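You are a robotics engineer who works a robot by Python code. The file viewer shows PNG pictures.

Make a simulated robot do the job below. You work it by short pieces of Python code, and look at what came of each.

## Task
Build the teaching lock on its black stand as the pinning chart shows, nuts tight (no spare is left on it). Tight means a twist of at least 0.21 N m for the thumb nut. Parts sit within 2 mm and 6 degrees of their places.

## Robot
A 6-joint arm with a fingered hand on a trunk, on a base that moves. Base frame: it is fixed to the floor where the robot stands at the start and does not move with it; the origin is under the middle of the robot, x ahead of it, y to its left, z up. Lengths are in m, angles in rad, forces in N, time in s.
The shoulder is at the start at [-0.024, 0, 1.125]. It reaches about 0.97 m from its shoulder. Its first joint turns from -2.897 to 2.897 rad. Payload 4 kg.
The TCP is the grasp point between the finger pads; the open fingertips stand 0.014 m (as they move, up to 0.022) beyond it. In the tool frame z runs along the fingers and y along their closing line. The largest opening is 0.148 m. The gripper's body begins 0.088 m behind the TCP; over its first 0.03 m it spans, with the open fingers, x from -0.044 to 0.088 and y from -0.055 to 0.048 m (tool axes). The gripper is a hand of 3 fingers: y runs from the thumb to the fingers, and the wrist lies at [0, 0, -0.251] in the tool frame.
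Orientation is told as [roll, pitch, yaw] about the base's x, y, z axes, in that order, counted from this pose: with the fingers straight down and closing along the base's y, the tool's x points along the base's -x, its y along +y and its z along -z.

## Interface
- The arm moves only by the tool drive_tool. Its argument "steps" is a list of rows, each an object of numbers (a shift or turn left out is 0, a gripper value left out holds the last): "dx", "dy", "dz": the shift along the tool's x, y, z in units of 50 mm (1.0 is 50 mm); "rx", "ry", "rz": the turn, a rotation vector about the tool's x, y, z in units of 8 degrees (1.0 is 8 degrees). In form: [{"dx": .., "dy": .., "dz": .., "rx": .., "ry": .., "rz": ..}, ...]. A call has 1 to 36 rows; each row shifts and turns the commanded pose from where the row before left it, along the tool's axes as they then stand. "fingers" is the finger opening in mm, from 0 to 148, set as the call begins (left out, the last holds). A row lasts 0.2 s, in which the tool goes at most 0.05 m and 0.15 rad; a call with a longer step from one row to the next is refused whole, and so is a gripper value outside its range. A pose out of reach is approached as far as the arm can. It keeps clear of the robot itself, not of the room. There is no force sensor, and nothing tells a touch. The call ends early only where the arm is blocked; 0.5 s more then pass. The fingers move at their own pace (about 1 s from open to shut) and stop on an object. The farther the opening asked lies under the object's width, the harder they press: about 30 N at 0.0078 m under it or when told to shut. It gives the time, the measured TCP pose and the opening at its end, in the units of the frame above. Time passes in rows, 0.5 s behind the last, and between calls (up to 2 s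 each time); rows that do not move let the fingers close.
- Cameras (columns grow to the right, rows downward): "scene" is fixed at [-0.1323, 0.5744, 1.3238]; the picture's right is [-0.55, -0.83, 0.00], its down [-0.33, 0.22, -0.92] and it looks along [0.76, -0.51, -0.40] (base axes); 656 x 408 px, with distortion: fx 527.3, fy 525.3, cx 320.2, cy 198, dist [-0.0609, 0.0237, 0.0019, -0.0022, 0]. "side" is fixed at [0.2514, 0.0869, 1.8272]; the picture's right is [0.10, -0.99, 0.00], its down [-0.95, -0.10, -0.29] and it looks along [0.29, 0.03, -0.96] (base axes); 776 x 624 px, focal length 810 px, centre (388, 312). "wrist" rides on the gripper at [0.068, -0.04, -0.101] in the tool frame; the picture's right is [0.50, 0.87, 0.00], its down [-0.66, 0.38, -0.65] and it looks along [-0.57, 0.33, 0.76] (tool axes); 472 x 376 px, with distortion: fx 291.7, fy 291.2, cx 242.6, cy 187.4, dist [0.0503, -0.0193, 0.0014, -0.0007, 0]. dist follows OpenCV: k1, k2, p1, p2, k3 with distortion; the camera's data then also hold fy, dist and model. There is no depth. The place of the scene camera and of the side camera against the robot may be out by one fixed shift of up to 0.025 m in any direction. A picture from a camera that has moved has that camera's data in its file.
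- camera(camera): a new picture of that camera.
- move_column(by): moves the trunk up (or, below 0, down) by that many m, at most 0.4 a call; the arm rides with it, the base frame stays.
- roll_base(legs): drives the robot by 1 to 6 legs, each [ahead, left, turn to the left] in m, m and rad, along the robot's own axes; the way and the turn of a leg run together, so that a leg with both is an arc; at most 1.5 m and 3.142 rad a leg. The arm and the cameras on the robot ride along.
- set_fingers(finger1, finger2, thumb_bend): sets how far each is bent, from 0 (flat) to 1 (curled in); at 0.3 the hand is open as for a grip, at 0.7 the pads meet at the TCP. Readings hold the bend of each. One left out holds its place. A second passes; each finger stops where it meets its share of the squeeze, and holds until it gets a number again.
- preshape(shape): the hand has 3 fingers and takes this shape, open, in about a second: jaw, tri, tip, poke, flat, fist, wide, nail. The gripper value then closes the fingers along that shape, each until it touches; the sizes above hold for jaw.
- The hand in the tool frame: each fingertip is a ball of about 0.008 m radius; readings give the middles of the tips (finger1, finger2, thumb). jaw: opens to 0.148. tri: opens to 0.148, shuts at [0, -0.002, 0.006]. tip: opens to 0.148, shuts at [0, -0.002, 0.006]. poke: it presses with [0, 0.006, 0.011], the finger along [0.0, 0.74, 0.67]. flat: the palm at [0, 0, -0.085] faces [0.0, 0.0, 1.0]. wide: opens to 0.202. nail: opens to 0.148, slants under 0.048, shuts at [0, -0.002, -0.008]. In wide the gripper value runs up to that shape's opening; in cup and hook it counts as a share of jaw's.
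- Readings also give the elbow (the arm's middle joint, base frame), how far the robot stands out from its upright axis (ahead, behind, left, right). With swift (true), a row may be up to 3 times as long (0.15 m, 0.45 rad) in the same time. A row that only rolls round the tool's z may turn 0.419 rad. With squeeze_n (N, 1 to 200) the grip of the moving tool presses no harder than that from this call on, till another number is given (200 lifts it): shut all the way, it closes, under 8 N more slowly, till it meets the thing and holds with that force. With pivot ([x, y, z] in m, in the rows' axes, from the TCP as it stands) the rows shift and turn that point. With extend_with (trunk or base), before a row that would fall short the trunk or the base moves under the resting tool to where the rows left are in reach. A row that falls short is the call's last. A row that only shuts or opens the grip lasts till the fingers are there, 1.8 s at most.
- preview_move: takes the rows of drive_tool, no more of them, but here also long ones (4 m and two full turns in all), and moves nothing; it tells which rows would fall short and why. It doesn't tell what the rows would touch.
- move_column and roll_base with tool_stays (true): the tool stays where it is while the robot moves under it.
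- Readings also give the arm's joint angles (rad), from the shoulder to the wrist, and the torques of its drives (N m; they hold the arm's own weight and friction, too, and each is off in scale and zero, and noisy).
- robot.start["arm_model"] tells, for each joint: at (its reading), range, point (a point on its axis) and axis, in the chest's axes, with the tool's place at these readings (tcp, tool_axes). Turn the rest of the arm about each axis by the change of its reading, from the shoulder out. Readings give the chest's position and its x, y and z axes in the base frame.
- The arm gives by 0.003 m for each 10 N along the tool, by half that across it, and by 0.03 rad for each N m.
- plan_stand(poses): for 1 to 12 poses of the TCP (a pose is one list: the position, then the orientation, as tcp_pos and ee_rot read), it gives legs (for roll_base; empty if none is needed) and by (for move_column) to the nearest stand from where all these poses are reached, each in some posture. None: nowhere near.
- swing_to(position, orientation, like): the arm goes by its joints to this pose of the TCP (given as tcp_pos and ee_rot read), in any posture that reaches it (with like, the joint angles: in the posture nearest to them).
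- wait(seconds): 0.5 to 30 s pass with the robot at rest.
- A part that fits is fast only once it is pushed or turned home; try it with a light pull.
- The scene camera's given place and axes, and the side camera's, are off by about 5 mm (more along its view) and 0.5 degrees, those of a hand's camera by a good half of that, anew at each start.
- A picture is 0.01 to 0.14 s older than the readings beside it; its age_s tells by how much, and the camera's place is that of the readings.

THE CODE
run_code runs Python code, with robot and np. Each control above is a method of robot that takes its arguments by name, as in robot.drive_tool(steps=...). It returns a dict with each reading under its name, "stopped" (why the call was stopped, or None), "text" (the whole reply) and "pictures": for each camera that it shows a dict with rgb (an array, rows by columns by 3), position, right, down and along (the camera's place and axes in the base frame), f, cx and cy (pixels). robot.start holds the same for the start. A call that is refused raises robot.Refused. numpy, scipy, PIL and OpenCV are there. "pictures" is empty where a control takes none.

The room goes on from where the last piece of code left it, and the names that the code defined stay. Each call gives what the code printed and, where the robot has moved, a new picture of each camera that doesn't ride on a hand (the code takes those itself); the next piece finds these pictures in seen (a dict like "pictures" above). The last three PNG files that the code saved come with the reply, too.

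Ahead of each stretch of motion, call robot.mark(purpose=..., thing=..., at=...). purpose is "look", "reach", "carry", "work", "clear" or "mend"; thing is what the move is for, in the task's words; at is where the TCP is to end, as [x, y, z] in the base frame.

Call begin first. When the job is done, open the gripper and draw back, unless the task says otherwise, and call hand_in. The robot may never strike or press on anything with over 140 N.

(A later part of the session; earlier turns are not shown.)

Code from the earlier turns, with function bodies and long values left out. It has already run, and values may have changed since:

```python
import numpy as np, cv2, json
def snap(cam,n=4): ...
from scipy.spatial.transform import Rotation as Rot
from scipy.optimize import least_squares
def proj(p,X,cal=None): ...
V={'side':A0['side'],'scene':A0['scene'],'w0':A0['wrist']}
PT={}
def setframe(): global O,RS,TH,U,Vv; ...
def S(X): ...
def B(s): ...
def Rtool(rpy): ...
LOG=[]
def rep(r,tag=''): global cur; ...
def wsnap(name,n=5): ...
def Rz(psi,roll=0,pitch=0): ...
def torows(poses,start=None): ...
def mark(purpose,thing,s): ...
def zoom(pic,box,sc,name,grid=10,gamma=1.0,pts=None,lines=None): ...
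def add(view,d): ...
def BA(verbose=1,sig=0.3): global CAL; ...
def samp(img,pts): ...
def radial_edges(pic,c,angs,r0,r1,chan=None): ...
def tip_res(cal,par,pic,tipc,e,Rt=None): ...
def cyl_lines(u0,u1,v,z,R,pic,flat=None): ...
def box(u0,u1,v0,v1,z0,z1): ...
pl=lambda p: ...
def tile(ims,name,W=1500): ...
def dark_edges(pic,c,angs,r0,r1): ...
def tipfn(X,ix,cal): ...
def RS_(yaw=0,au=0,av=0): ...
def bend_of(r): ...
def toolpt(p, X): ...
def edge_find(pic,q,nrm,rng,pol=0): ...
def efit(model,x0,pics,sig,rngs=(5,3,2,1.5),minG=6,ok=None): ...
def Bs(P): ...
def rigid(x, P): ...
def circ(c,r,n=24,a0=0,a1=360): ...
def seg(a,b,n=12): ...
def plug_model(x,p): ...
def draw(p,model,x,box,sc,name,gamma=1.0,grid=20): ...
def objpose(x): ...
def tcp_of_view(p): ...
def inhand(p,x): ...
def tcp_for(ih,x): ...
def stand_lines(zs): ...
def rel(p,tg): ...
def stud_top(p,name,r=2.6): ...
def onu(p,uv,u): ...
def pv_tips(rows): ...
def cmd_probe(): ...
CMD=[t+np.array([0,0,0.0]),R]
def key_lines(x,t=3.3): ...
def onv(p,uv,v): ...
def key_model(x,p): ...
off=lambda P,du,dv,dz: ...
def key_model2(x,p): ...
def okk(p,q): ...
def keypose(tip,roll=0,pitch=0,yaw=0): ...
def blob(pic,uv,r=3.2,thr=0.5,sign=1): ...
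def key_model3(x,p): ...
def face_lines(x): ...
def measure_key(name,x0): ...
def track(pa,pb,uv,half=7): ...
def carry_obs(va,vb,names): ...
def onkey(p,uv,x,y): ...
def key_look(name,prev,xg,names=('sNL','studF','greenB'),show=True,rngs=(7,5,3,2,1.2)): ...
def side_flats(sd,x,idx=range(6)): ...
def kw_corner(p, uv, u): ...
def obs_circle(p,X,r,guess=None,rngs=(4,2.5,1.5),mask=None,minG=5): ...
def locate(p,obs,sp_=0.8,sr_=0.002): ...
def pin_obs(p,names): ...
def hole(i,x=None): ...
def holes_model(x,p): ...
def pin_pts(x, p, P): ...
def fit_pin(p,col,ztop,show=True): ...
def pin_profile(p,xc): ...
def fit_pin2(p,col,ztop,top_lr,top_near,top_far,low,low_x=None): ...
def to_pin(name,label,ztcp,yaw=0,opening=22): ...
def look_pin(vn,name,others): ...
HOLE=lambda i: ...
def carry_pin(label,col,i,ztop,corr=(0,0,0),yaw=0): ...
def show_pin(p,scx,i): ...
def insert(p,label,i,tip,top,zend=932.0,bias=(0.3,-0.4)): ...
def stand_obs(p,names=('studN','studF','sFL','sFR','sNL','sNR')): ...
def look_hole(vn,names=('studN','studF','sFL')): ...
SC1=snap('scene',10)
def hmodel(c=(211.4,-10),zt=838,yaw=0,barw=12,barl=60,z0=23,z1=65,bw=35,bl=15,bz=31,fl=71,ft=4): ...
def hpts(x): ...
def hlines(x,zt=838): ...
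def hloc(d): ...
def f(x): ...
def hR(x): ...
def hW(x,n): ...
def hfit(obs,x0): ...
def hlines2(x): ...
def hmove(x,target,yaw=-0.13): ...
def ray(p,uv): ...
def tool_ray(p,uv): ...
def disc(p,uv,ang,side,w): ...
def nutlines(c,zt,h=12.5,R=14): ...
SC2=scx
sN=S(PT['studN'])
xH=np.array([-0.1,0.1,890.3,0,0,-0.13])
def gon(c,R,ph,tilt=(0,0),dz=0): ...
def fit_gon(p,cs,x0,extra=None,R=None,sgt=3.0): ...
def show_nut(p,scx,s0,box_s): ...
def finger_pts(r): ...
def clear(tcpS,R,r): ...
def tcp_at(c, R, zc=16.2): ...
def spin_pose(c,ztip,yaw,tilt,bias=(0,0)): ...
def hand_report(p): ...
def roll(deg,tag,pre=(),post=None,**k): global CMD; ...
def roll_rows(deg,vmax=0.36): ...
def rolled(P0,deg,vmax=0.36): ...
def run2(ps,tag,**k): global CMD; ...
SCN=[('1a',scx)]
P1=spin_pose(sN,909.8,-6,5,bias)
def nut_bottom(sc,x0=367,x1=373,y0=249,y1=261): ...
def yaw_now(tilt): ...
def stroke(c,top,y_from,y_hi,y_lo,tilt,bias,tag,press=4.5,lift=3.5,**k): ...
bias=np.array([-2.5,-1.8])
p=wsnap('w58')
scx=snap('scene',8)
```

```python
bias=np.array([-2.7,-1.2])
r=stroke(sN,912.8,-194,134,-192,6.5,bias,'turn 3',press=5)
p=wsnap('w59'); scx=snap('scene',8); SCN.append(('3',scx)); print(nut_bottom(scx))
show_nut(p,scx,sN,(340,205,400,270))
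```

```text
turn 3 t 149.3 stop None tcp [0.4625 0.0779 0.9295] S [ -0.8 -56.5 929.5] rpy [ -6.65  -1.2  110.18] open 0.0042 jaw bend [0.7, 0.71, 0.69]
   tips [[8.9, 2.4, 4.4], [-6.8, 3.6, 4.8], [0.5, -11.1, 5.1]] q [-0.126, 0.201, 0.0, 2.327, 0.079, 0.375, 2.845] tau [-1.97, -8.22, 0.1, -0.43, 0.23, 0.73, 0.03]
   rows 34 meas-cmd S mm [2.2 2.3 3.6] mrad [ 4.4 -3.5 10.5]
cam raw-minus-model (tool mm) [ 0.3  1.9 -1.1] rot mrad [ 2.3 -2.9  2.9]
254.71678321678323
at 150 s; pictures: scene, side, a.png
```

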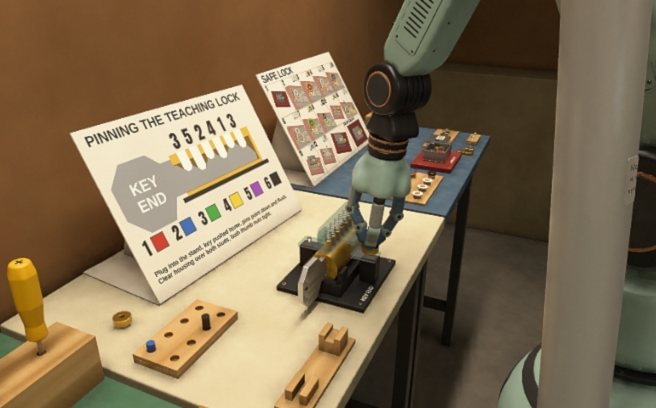

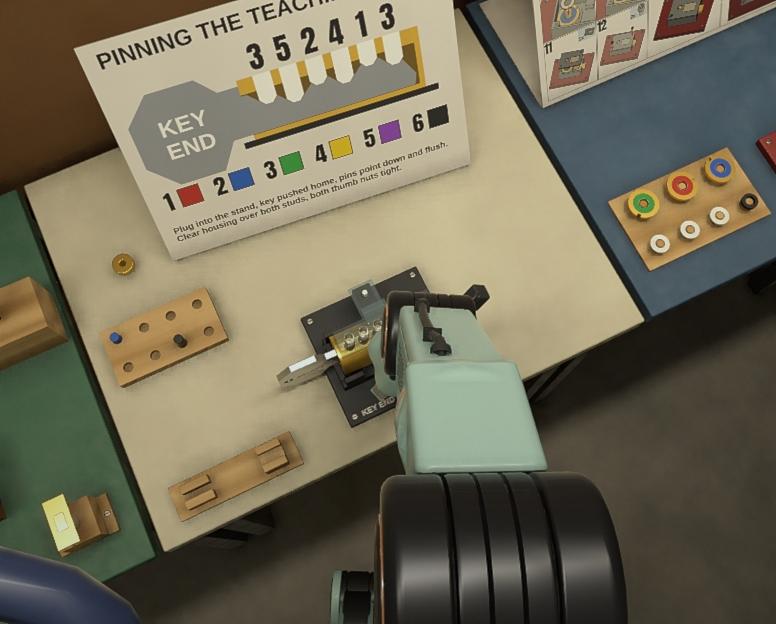

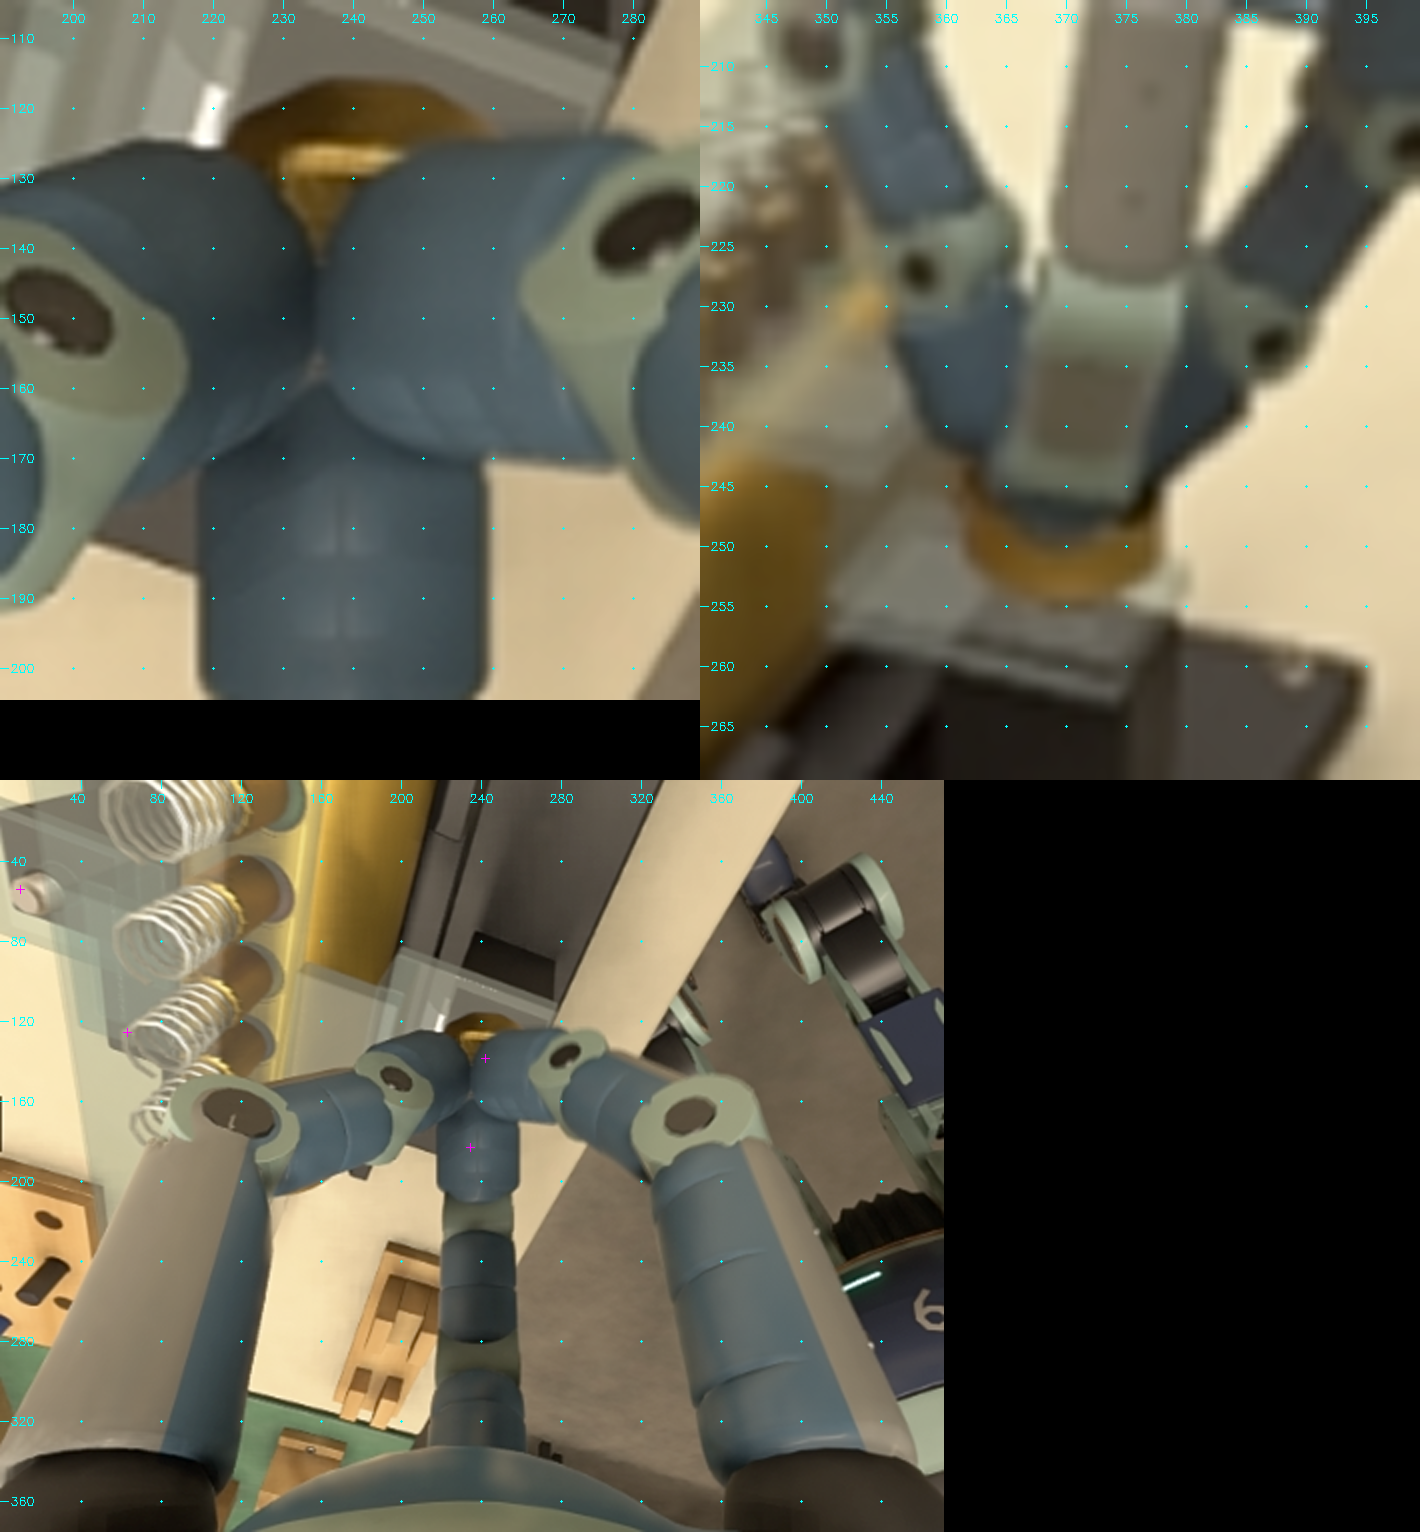

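```python
tile([zoom(s_,(355,238,385,262),12,None,grid=5,gamma=0.8) for n,s_ in SCN]+[zoom(V[n],(190,65,290,140),4.9,None,gamma=0.6,lines=box(-11,11,-69,-42,847.5,890)) for n in ('w57','w58','w59')]+[zoom(V[n],(190,65,290,140),4.9,None,gamma=0.6) for n in ('w57','w58','w59')],'a.png')
for n,s_ in SCN:
    im=s_['rgb'].astype(float); print(n,np.round((im[...,0]-im[...,2])[250:259,367:373].mean(1)),np.round(im[250:259,367:373,0].mean(1)))
print(proj(scx,np.array([B((sN[0]-13.4*0.9,sN[1]-13.4*0.43,z)) for z in (904.5,902.5,900.5,898.2)])))
```

```text
1a [90. 88. 79. 60. 38. 21. 15. 13. 13.] [112. 113. 110.  93.  65.  81.  92.  92.  86.]
1b [75. 86. 85. 70. 45. 25. 16. 14. 13.] [101. 110. 115. 110.  74.  80.  92.  91.  85.]
2 [65. 82. 87. 80. 60. 35. 19. 14. 12.] [ 96. 106. 115. 117. 105.  88.  91.  90.  84.]
3 [42. 63. 76. 76. 61. 38. 20. 14. 13.] [ 70.  89.  98. 105. 101.  84.  89.  89.  84.]
[[370.4926 253.775 ]
 [370.443  254.8469]
 [370.3935 255.9168]
 [370.3367 257.1446]]
at 150 s; pictures: a.png
```

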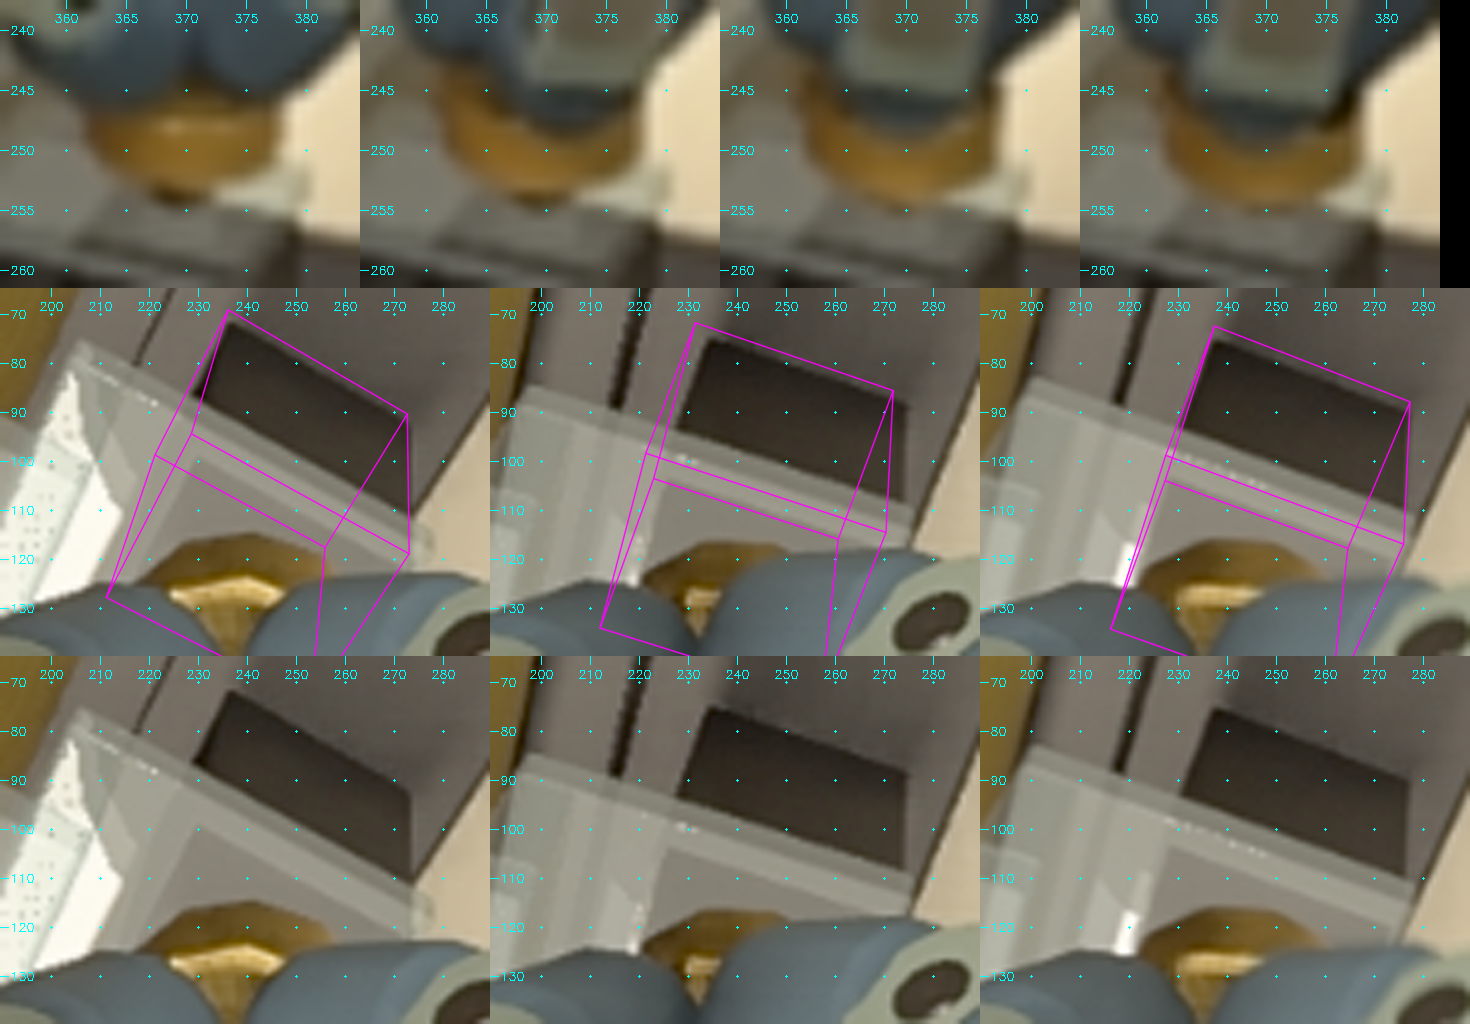

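```python
from scipy.ndimage import map_coordinates
def edge_on(p,A,Bp,chan,sign,n=14,rng=4):
    """edge points near the projected segment A-B (S coords)"""
    q=proj(p,np.array([B(s_) for s_ in np.linspace(A,Bp,n)])); t=q[-1]-q[0]; t/=np.linalg.norm(t); nn=np.array([-t[1],t[0]])
    return q,nn
def nut_z(p,s0,corners,zb0,show=False):
    """locate the view on given corners, then fit the nut's lower edge (height and phase) to the colour edge"""
    o={}
    for k,(X,uv) in enumerate(corners): PT['tmp%d'%k]=B(X); o['tmp%d'%k]=np.array(uv,float)
    locate(p,o,sp_=2,sr_=0.004)
    im=p['rgb'].astype(float); g=(im[...,0]-im[...,2])/(im.sum(2)+20)
    c=proj(p,B((s0[0],s0[1],zb0)))[0]; pts=[]
    for x in np.arange(int(c[0])-12,int(c[0])+13):
        ys=np.arange(c[1]-32,c[1]-14,0.1); v=map_coordinates(g,[ys,np.full(len(ys),x)],order=1)
        lo=np.median(v[:25]); hi=v.max()
        if hi-lo>0.12: pts.append((x,ys[np.argmax(v>lo+0.45*(hi-lo))]))
    pts=np.array(pts)
    def f(x):
        q=proj(p,np.array([B(s_) for s_ in gon(np.array([s0[0],s0[1],x[0]]),13.77,x[1])])); q=q[q[:,1]<q[:,1].mean()]; q=q[q[:,0].argsort()]
        return np.interp(pts[:,0],q[:,0],q[:,1])-pts[:,1]
    s=min((least_squares(f,[zb0,ph],loss='soft_l1',f_scale=0.3) for ph in (0,8,16,24)),key=lambda s:s.cost)
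    print('nut lower edge z %.2f phase %.1f rms %.2f n %d'%(s.x[0],s.x[1]%30,np.std(s.fun),len(pts))); return s.x
tile([zoom(V[n],(215,65,285,125),10,None,gamma=0.5,grid=5) for n in ('w57','w58','w59')],'a.png')
```

```text
at 150 s; pictures: a.png
```

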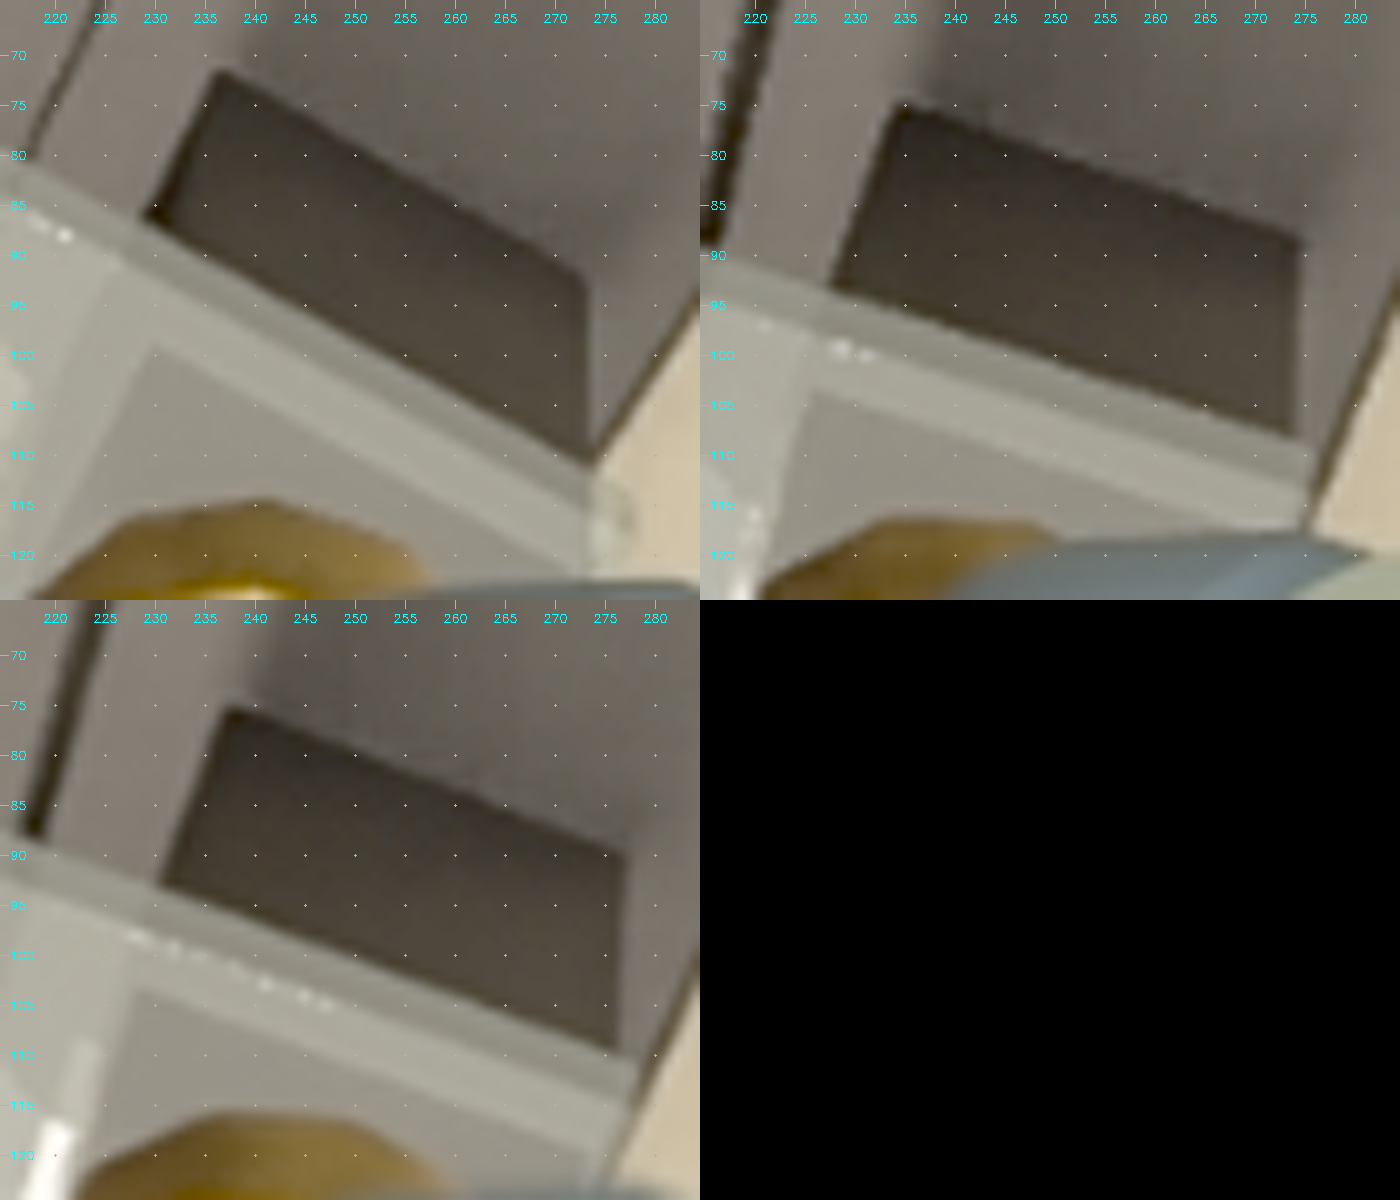

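```python
C3=[(11,-42,847.5),(11,-69,847.5),(10.3,-42.5,890.3)]
for n,uvs in (('w57',[(236.2,71),(273.2,92),(229.8,98.6)]),('w58',[(233.8,74.5),(274.8,88.3),(225.6,103.2)]),('w59',[(237,74.6),(277.3,90),(228,103)])):
    nut_z(V[n],sN,list(zip(C3,uvs)),902.5)
```

```text
locate res 0.36 true tcp [  0.17 -56.46 931.3 ] true-cmd [3.11 2.35 5.42] rot [-26.3 -20.6 174.1]
nut lower edge z 905.61 phase 24.6 rms 0.23 n 25
locate res 0.47 true tcp [  0.64 -56.31 929.6 ] true-cmd [3.58 2.5  3.72] rot [-10.5  -3.7 -24. ]
nut lower edge z 904.05 phase 2.5 rms 0.23 n 21
locate res 0.28 true tcp [  0.17 -56.01 928.7 ] true-cmd [3.11 2.81 2.82] rot [ 3.7 -5.4 10.5]
nut lower edge z 903.48 phase 3.0 rms 0.26 n 25
at 150 s; pictures: none, as the robot has not moved
```

```python
for k in range(3):
    r=robot.wait(seconds=0.5); print(r['clock'],r['joint torques'],r['joint angles'][6],np.round(np.array(r['fingertips'])*1000,1).tolist(),np.round(np.degrees(r['ee_rot']),2))
print([(t_,r_['joint torques'][6]) for t_,r_ in LOG[-24:]])
sc=snap('scene',16); 
def nut3(s0,top,h=10.5,hc=13.8): return [gon(np.array([s0[0],s0[1],z]),13.77,3)[list(range(12))+[0]] for z in (top,top-h)]
tile([zoom(sc,(350,235,390,267),18,None,grid=5,gamma=0.7),zoom(sc,(350,235,390,267),18,None,grid=5,gamma=0.7,lines=nut3(sN,912.3)+hlines2(xH)),zoom(SC1,(245,340,280,372),20,None,grid=5,lines=nut3(S(PT['nutN']),851.6)),zoom(SC2,(105,305,140,337),20,None,grid=5,lines=nut3(S(PT['nutF']),851.6))],'a.png')
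```

```text
150.4 [-1.19, -6.93, 0.18, 0.74, 0.24, 1.33, -0.03] 2.841 [[7.4, 3.9, 5.3], [-8.0, 3.9, 4.8], [0.1, -9.8, 5.1]] [ -6.76  -1.2  110.18]
150.9 [-1.53, -7.21, 0.19, 0.24, 0.18, 1.17, 0.0] 2.843 [[5.9, 7.9, 5.9], [-8.9, 4.3, 5.9], [0.1, -9.8, 5.1]] [ -6.65  -1.2  110.18]
151.5 [-1.07, -6.99, -0.22, 0.39, 0.17, 1.01, -0.01] 2.843 [[7.6, 6.9, 6.0], [-8.8, 4.1, 6.0], [0.1, -9.8, 5.1]] [ -6.65  -1.2  110.18]
[('yellow pin 4 into hole', 0.03), ('to red', 0.05), ('red pin 1 over hole 5', 0.04), ('red pin 1 into hole', 0.01), ('to greenA', -0.05), ('green pin 3 over hole 6', 0.05), ('green pin 3 into hole', -0.05), ('to housing', 0.0), ('grip housing', -0.02), ('housing over studs', -0.01), ('level housing', -0.03), ('housing down', -0.01), ('centre housing', -0.05), ('seat housing', 0.0), ('to nutN', 0.04), ('nut over near stud', 0.01), ('nut onto stud', -0.02), ('nut to thread', 0.05), ('off rim', -0.06), ('tips on nut', -0.05), ('turn 1a', 0.04), ('turn 1b', 0.08), ('turn 2', 0.0), ('turn 3', 0.03)]
at 151 s; pictures: scene, side, a.png
```

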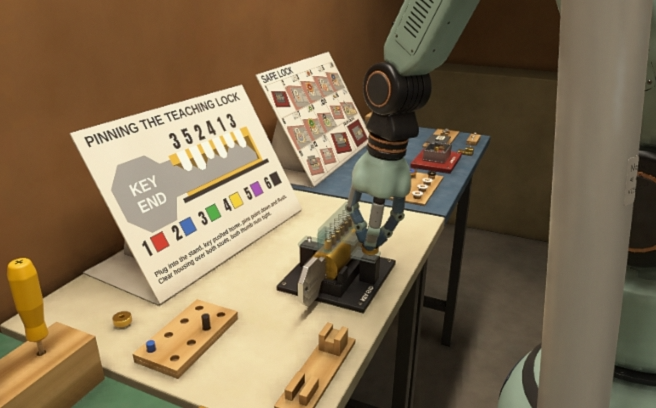

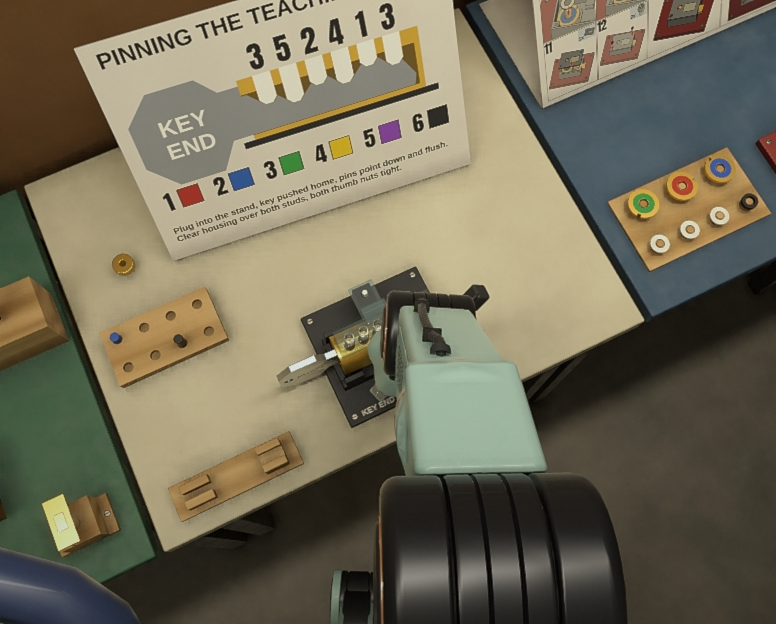

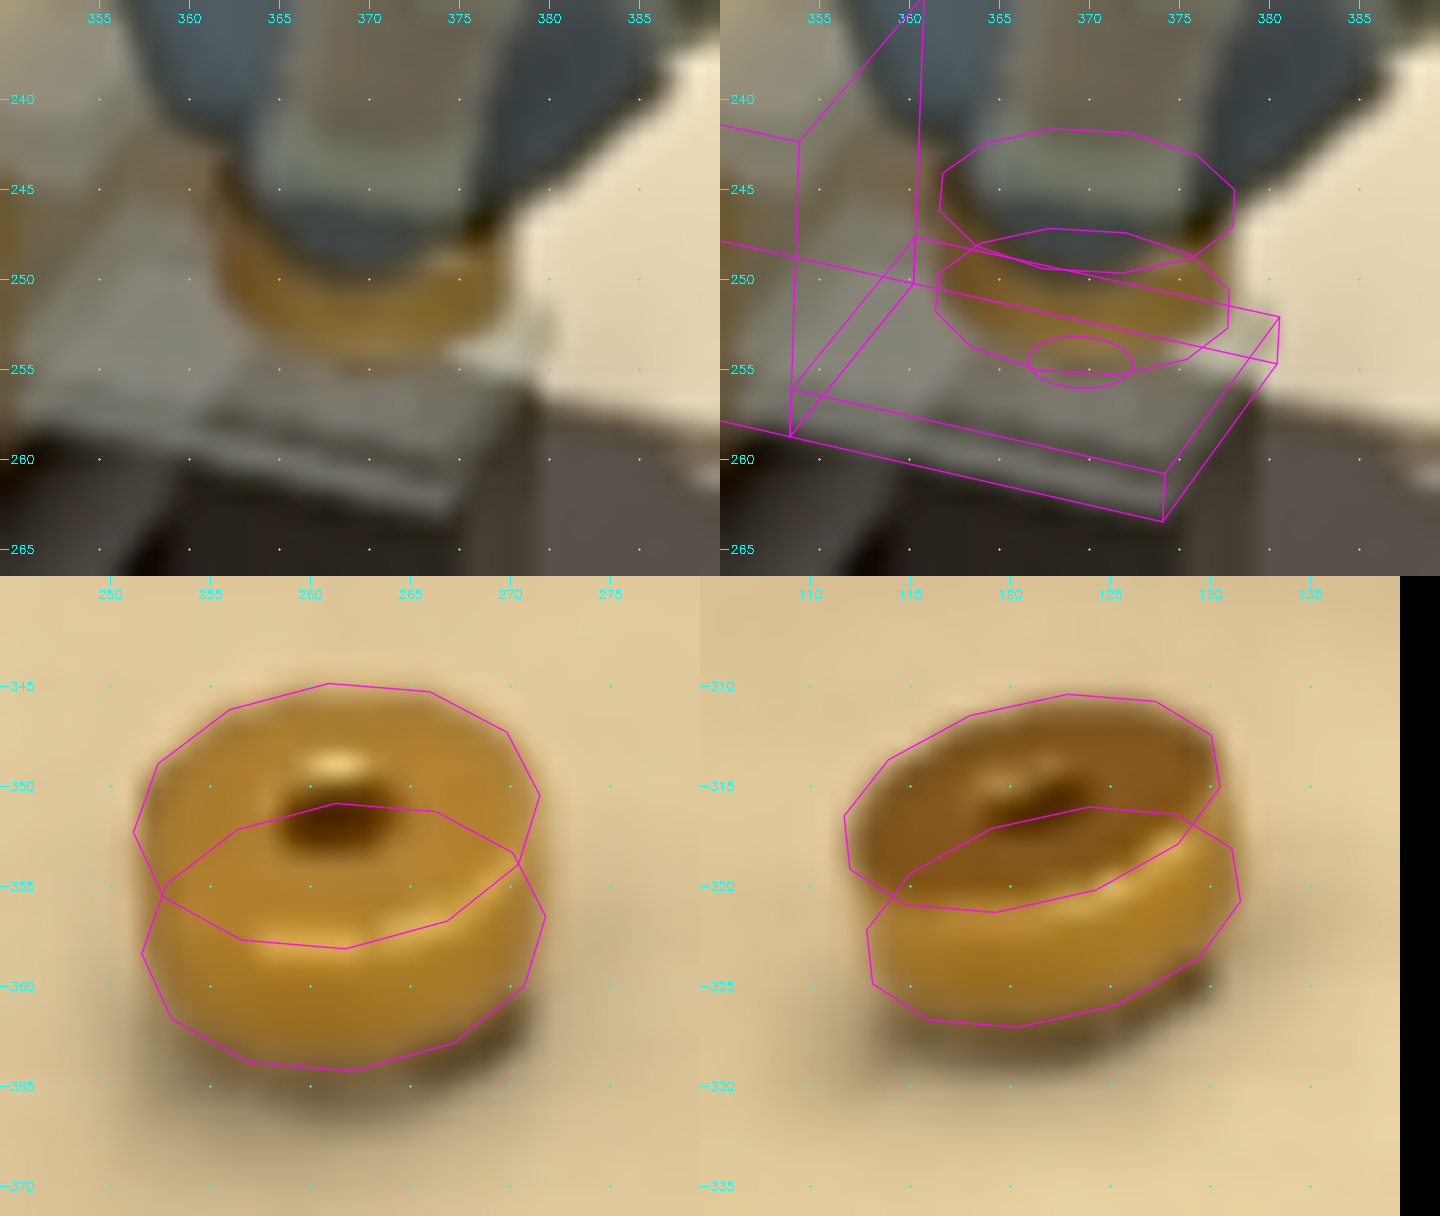

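```python
def stroke(c,top,y_from,y_hi,y_lo,tilt,bias,tag,press=4.5,lift=8,**k):
    Pu=spin_pose(c,top+lift,y_from,tilt,bias)
    back=rolled(Pu,-(y_hi-y_from),0.415)
    Pd=spin_pose(c,top-press,y_hi,tilt,bias)
    ps=[spin_pose(c,top+lift*0.45,y_from,tilt,bias),Pu]+back+[spin_pose(c,top+0.5,y_hi,tilt,bias),Pd]+rolled(Pd,y_hi-y_lo,0.39)
    return run2(ps,tag,**k)
bias=np.array([-2.8,-1.6])
r=stroke(sN,912.2,-192,134,-192,6.5,bias,'turn 4',press=5.5)
p=wsnap('w60'); scx=snap('scene',10); SCN.append(('4',scx)); print(nut_bottom(scx))
tile([zoom(s_,(355,238,385,262),12,None,grid=5,gamma=0.8) for n,s_ in SCN[-4:]]+[zoom(p,(215,65,285,135),10,None,gamma=0.5,grid=5),zoom(p,(190,105,290,205),7,None,gamma=0.8)],'a.png')
```

```text
turn 4 t 159.1 stop None tcp [0.4613 0.0764 0.9301] S [ -0.1 -58.4 930.1] rpy [ -6.65  -1.15 110.18] open 0.0038 jaw bend [0.69, 0.69, 0.69]
   tips [[9.7, 4.1, 6.7], [-8.5, 3.4, 5.3], [0.1, -9.8, 5.1]] q [-0.126, 0.201, 0.0, 2.327, 0.079, 0.375, 2.843] tau [-2.23, -7.97, -0.03, -1.27, 0.74, 0.49, 0.03]
   rows 35 meas-cmd S mm [2.9 0.9 5.3] mrad [ 4.2 -4.5 10.5]
cam raw-minus-model (tool mm) [ 0.3  2.1 -1.4] rot mrad [-0.4 -4.4  2.8]
255.71678321678323
at 159 s; pictures: scene, side, a.png
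```

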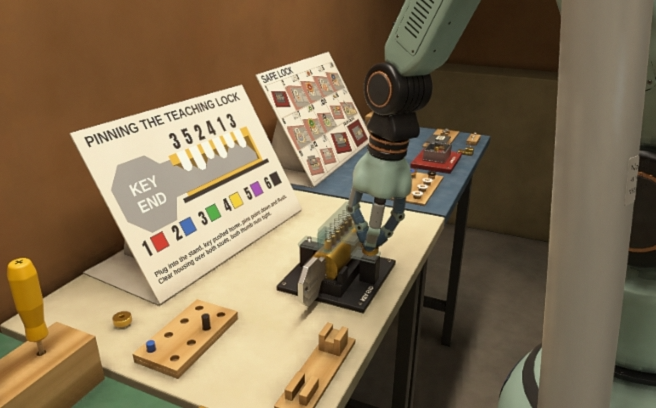

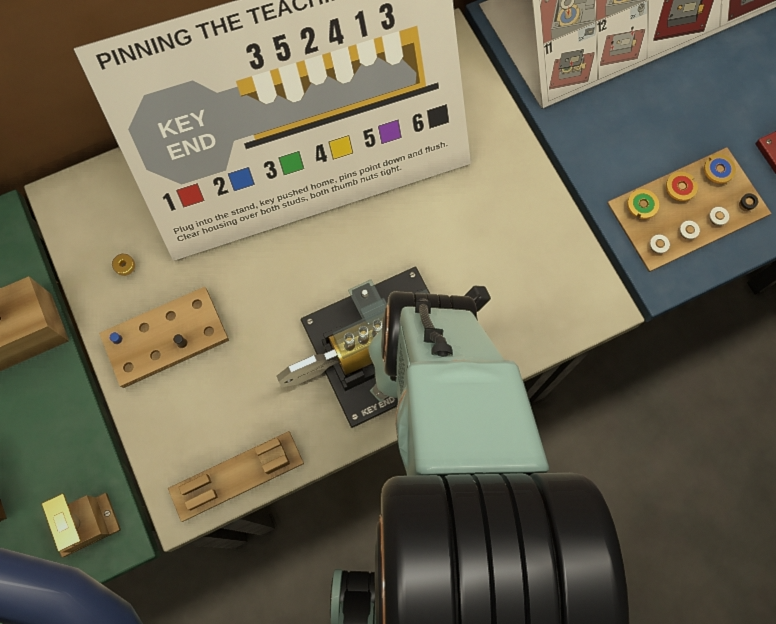

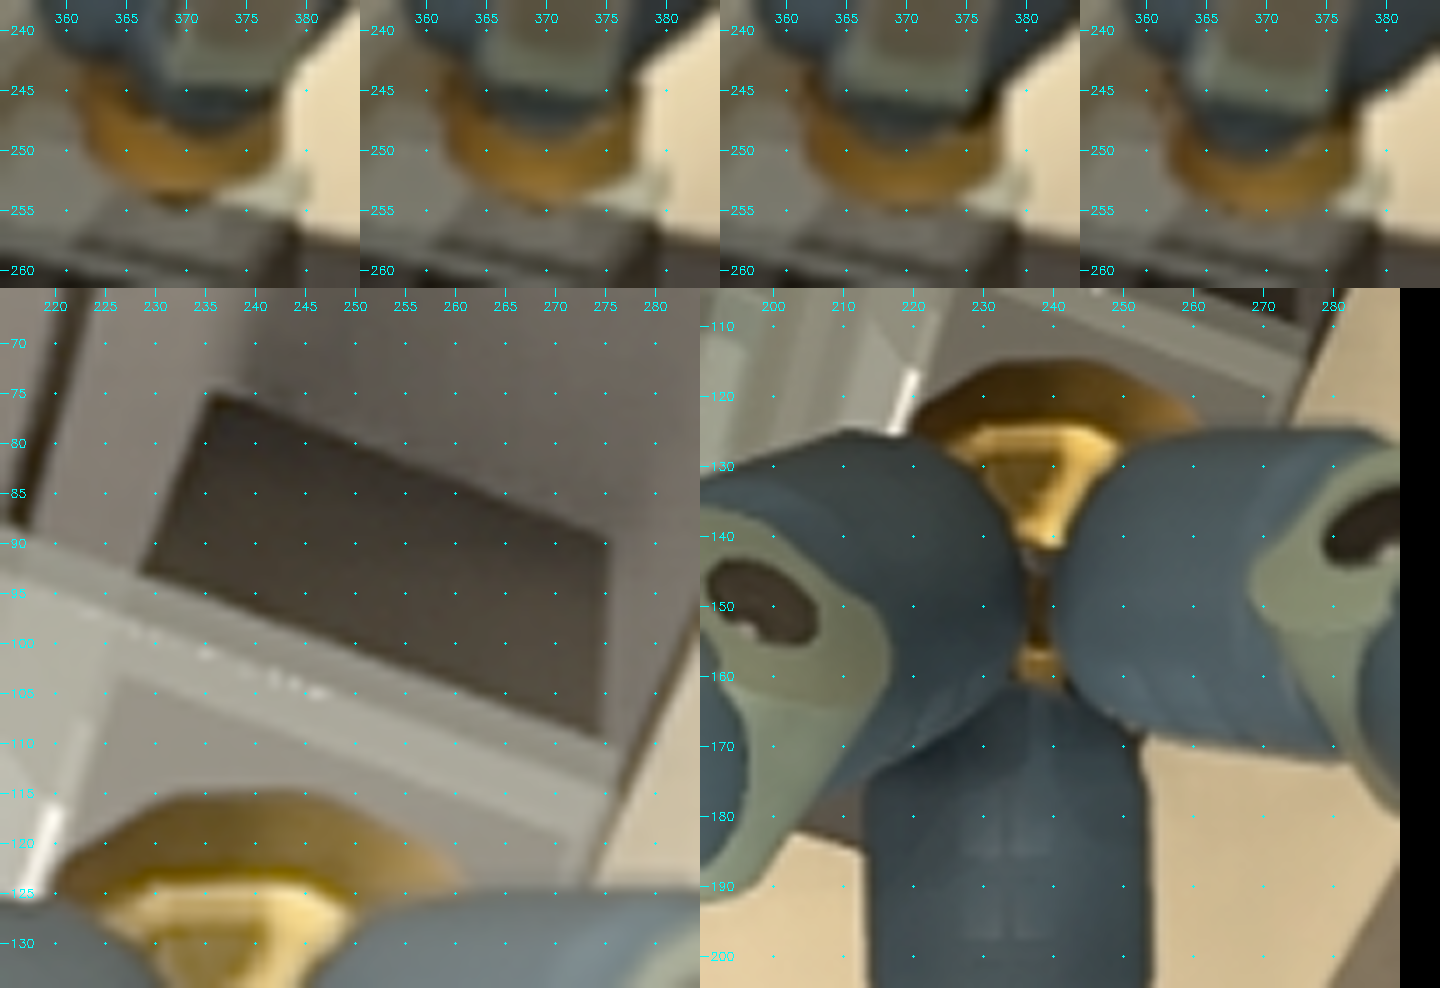

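```python
nut_z(p,sN,list(zip(C3,[(235.4,74.6),(275.5,90),(226.2,103)])),902)
def hand_report(p):
    t,R=tcp_of_view(p); c=S(t)+(RS.T@R)[:,2]*18
    print('tip centre',np.round(c,2),'cmd',np.round(S(CMD[0])+(RS.T@CMD[1])[:,2]*18,2)); return c
hand_report(p)
```

```text
locate res 0.27 true tcp [  0.79 -56.9  929.38] true-cmd [3.83 2.32 4.6 ] rot [ 2.9 -5.7 10.6]
nut lower edge z 902.59 phase 7.2 rms 0.25 n 25
tip centre [  0.87 -54.81 911.5 ] cmd [ -3.04 -57.17 906.9 ]
at 159 s; pictures: none, as the robot has not moved
```

```python
bias=np.array([-3.4,-2.2])
r=stroke(sN,911.2,-192,132,-192,7.5,bias,'turn 5',press=5.0,lift=7)
p=wsnap('w61'); scx=snap('scene',10); SCN.append(('5',scx)); print(nut_bottom(scx,y0=251))
tile([zoom(s_,(355,238,385,262),12,None,grid=5,gamma=0.8) for n,s_ in SCN[-4:]]+[zoom(p,(215,65,285,135),10,None,gamma=0.5,grid=5),zoom(p,(190,105,290,205),7,None,gamma=0.8)],'a.png')
```

```text
turn 5 t 166.9 stop None tcp [0.4602 0.0767 0.9285] S [ -0.9 -59.1 928.5] rpy [ -7.56  -1.49 110.01] open 0.0043 jaw bend [0.7, 0.7, 0.69]
   tips [[8.7, 3.5, 5.0], [-9.6, 2.9, 5.2], [0.1, -9.8, 5.1]] q [-0.12, 0.197, 0.0, 2.342, 0.115, 0.351, 2.806] tau [-2.34, -7.38, 0.05, -1.06, 0.48, 0.84, -0.06]
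   rows 35 meas-cmd S mm [2.7 1.  4.3] mrad [ 3.6 -1.9  7.1]
cam raw-minus-model (tool mm) [ 0.2 -0.4  0.2] rot mrad [ 0.1 -0.3 -0.3]
255.88582677165354
at 167 s; pictures: scene, side, a.png
```

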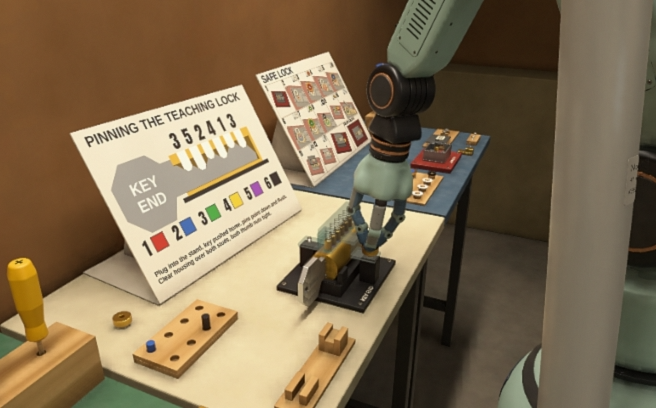

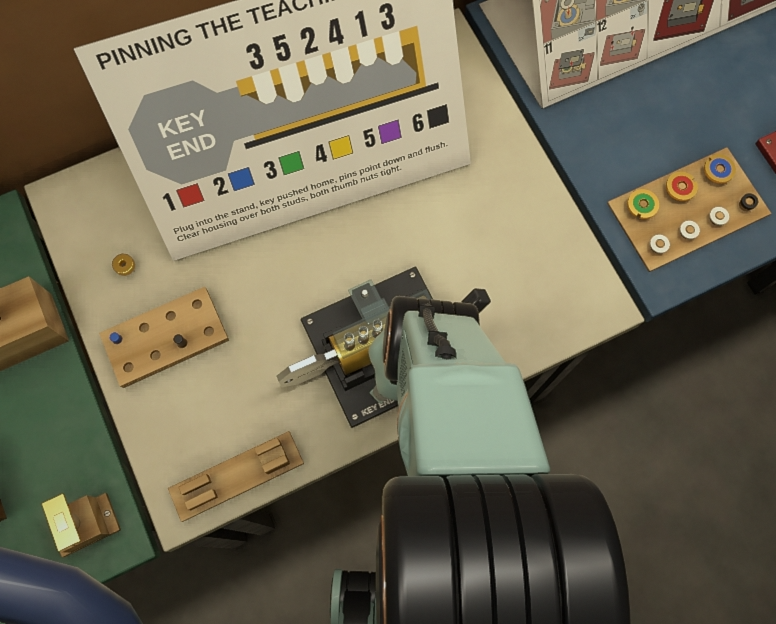

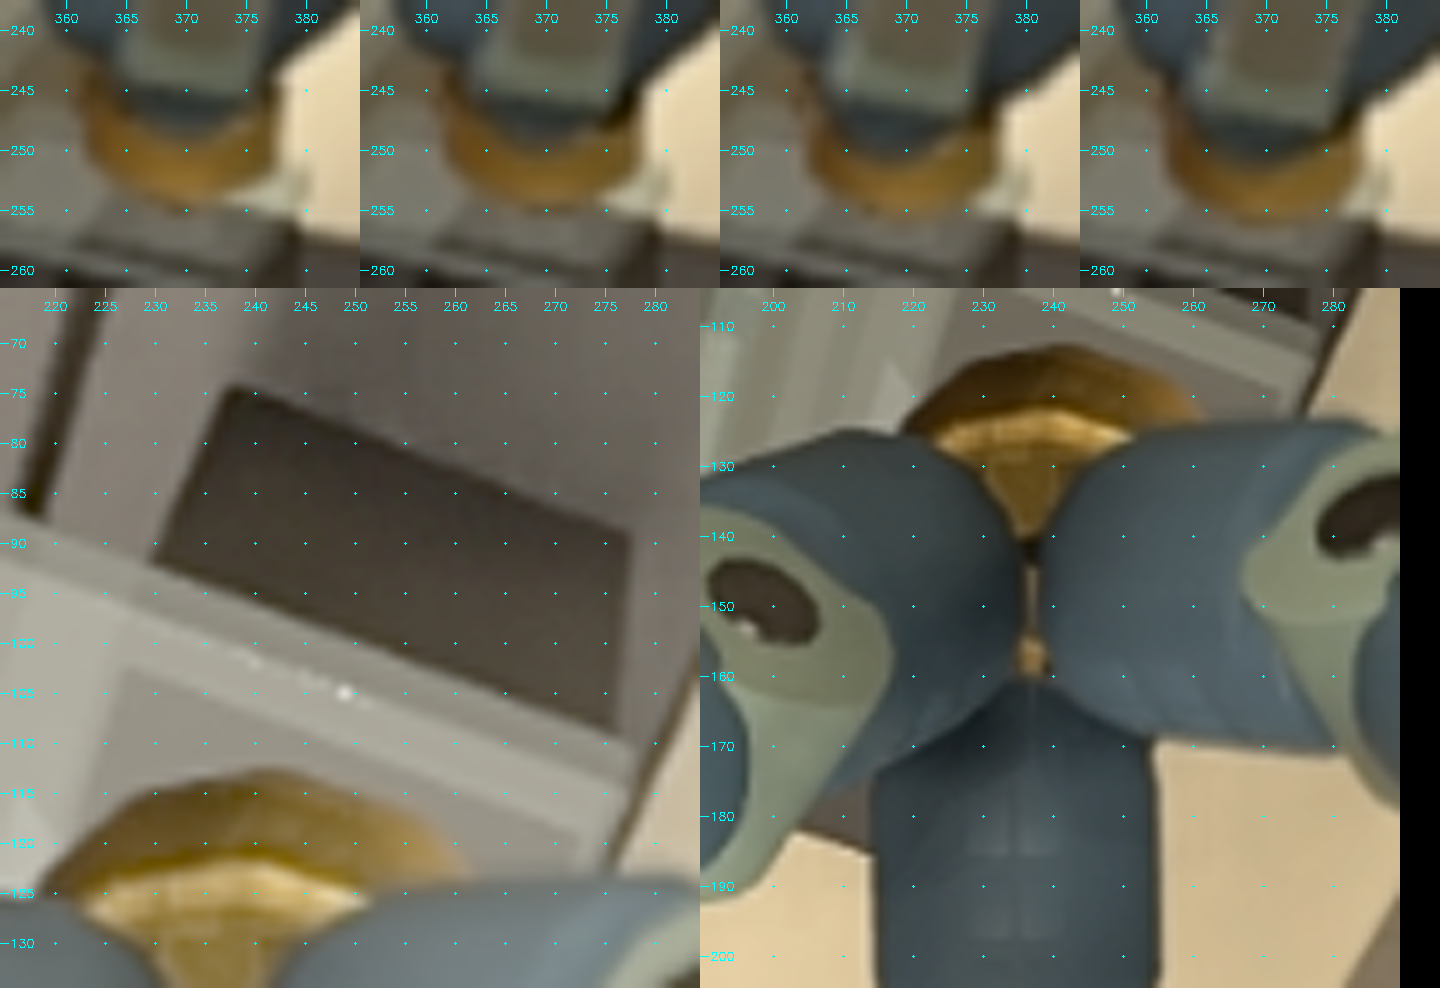

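```python
nut_z(p,sN,list(zip(C3,[(237.2,73.8),(277.6,89.2),(226.6,102.2)])),901.5); hand_report(p)
```

```text
locate res 0.15 true tcp [ -0.31 -57.36 927.74] true-cmd [3.33 2.76 3.5 ] rot [ 2.5 -1.6  6.1]
nut lower edge z 901.51 phase 17.9 rms 0.22 n 25
tip centre [ -0.29 -54.97 909.9 ] cmd [ -3.64 -57.78 906.4 ]
at 167 s; pictures: none, as the robot has not moved
```

```python
bias=np.array([-3.3,-2.4])
r=stroke(sN,910.1,-192,132,-192,8,bias,'turn 6',press=5.0,lift=7)
p=wsnap('w62'); scx=snap('scene',10); SCN.append(('6',scx)); print(nut_bottom(scx,y0=251,y1=263))
tile([zoom(s_,(355,238,385,262),12,None,grid=5,gamma=0.8) for n,s_ in SCN[-4:]]+[zoom(p,(215,65,285,135),10,None,gamma=0.5,grid=5),zoom(p,(190,105,290,205),7,None,gamma=0.8)],'a.png')
```

```text
turn 6 t 175.0 stop None tcp [0.4629 0.075  0.9261] S [  1.9 -57.7 926.1] rpy [ -8.19  -1.38 109.89] open 0.0035 jaw bend [0.67, 0.71, 0.69]
   tips [[13.4, -1.0, 6.7], [-7.0, 2.4, 5.5], [0.2, -10.9, 6.7]] q [-0.115, 0.201, 0.0, 2.346, 0.124, 0.332, 2.796] tau [-3.8, -8.05, 0.28, 1.52, 0.8, 2.13, 0.04]
   rows 35 meas-cmd S mm [5.5 2.8 3. ] mrad [ 5.2 -6.1  4.8]
cam raw-minus-model (tool mm) [-1.   0.6 -0.2] rot mrad [ 2.5 -1.3  0.5]
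256.0477099236641
at 175 s; pictures: scene, side, a.png
```

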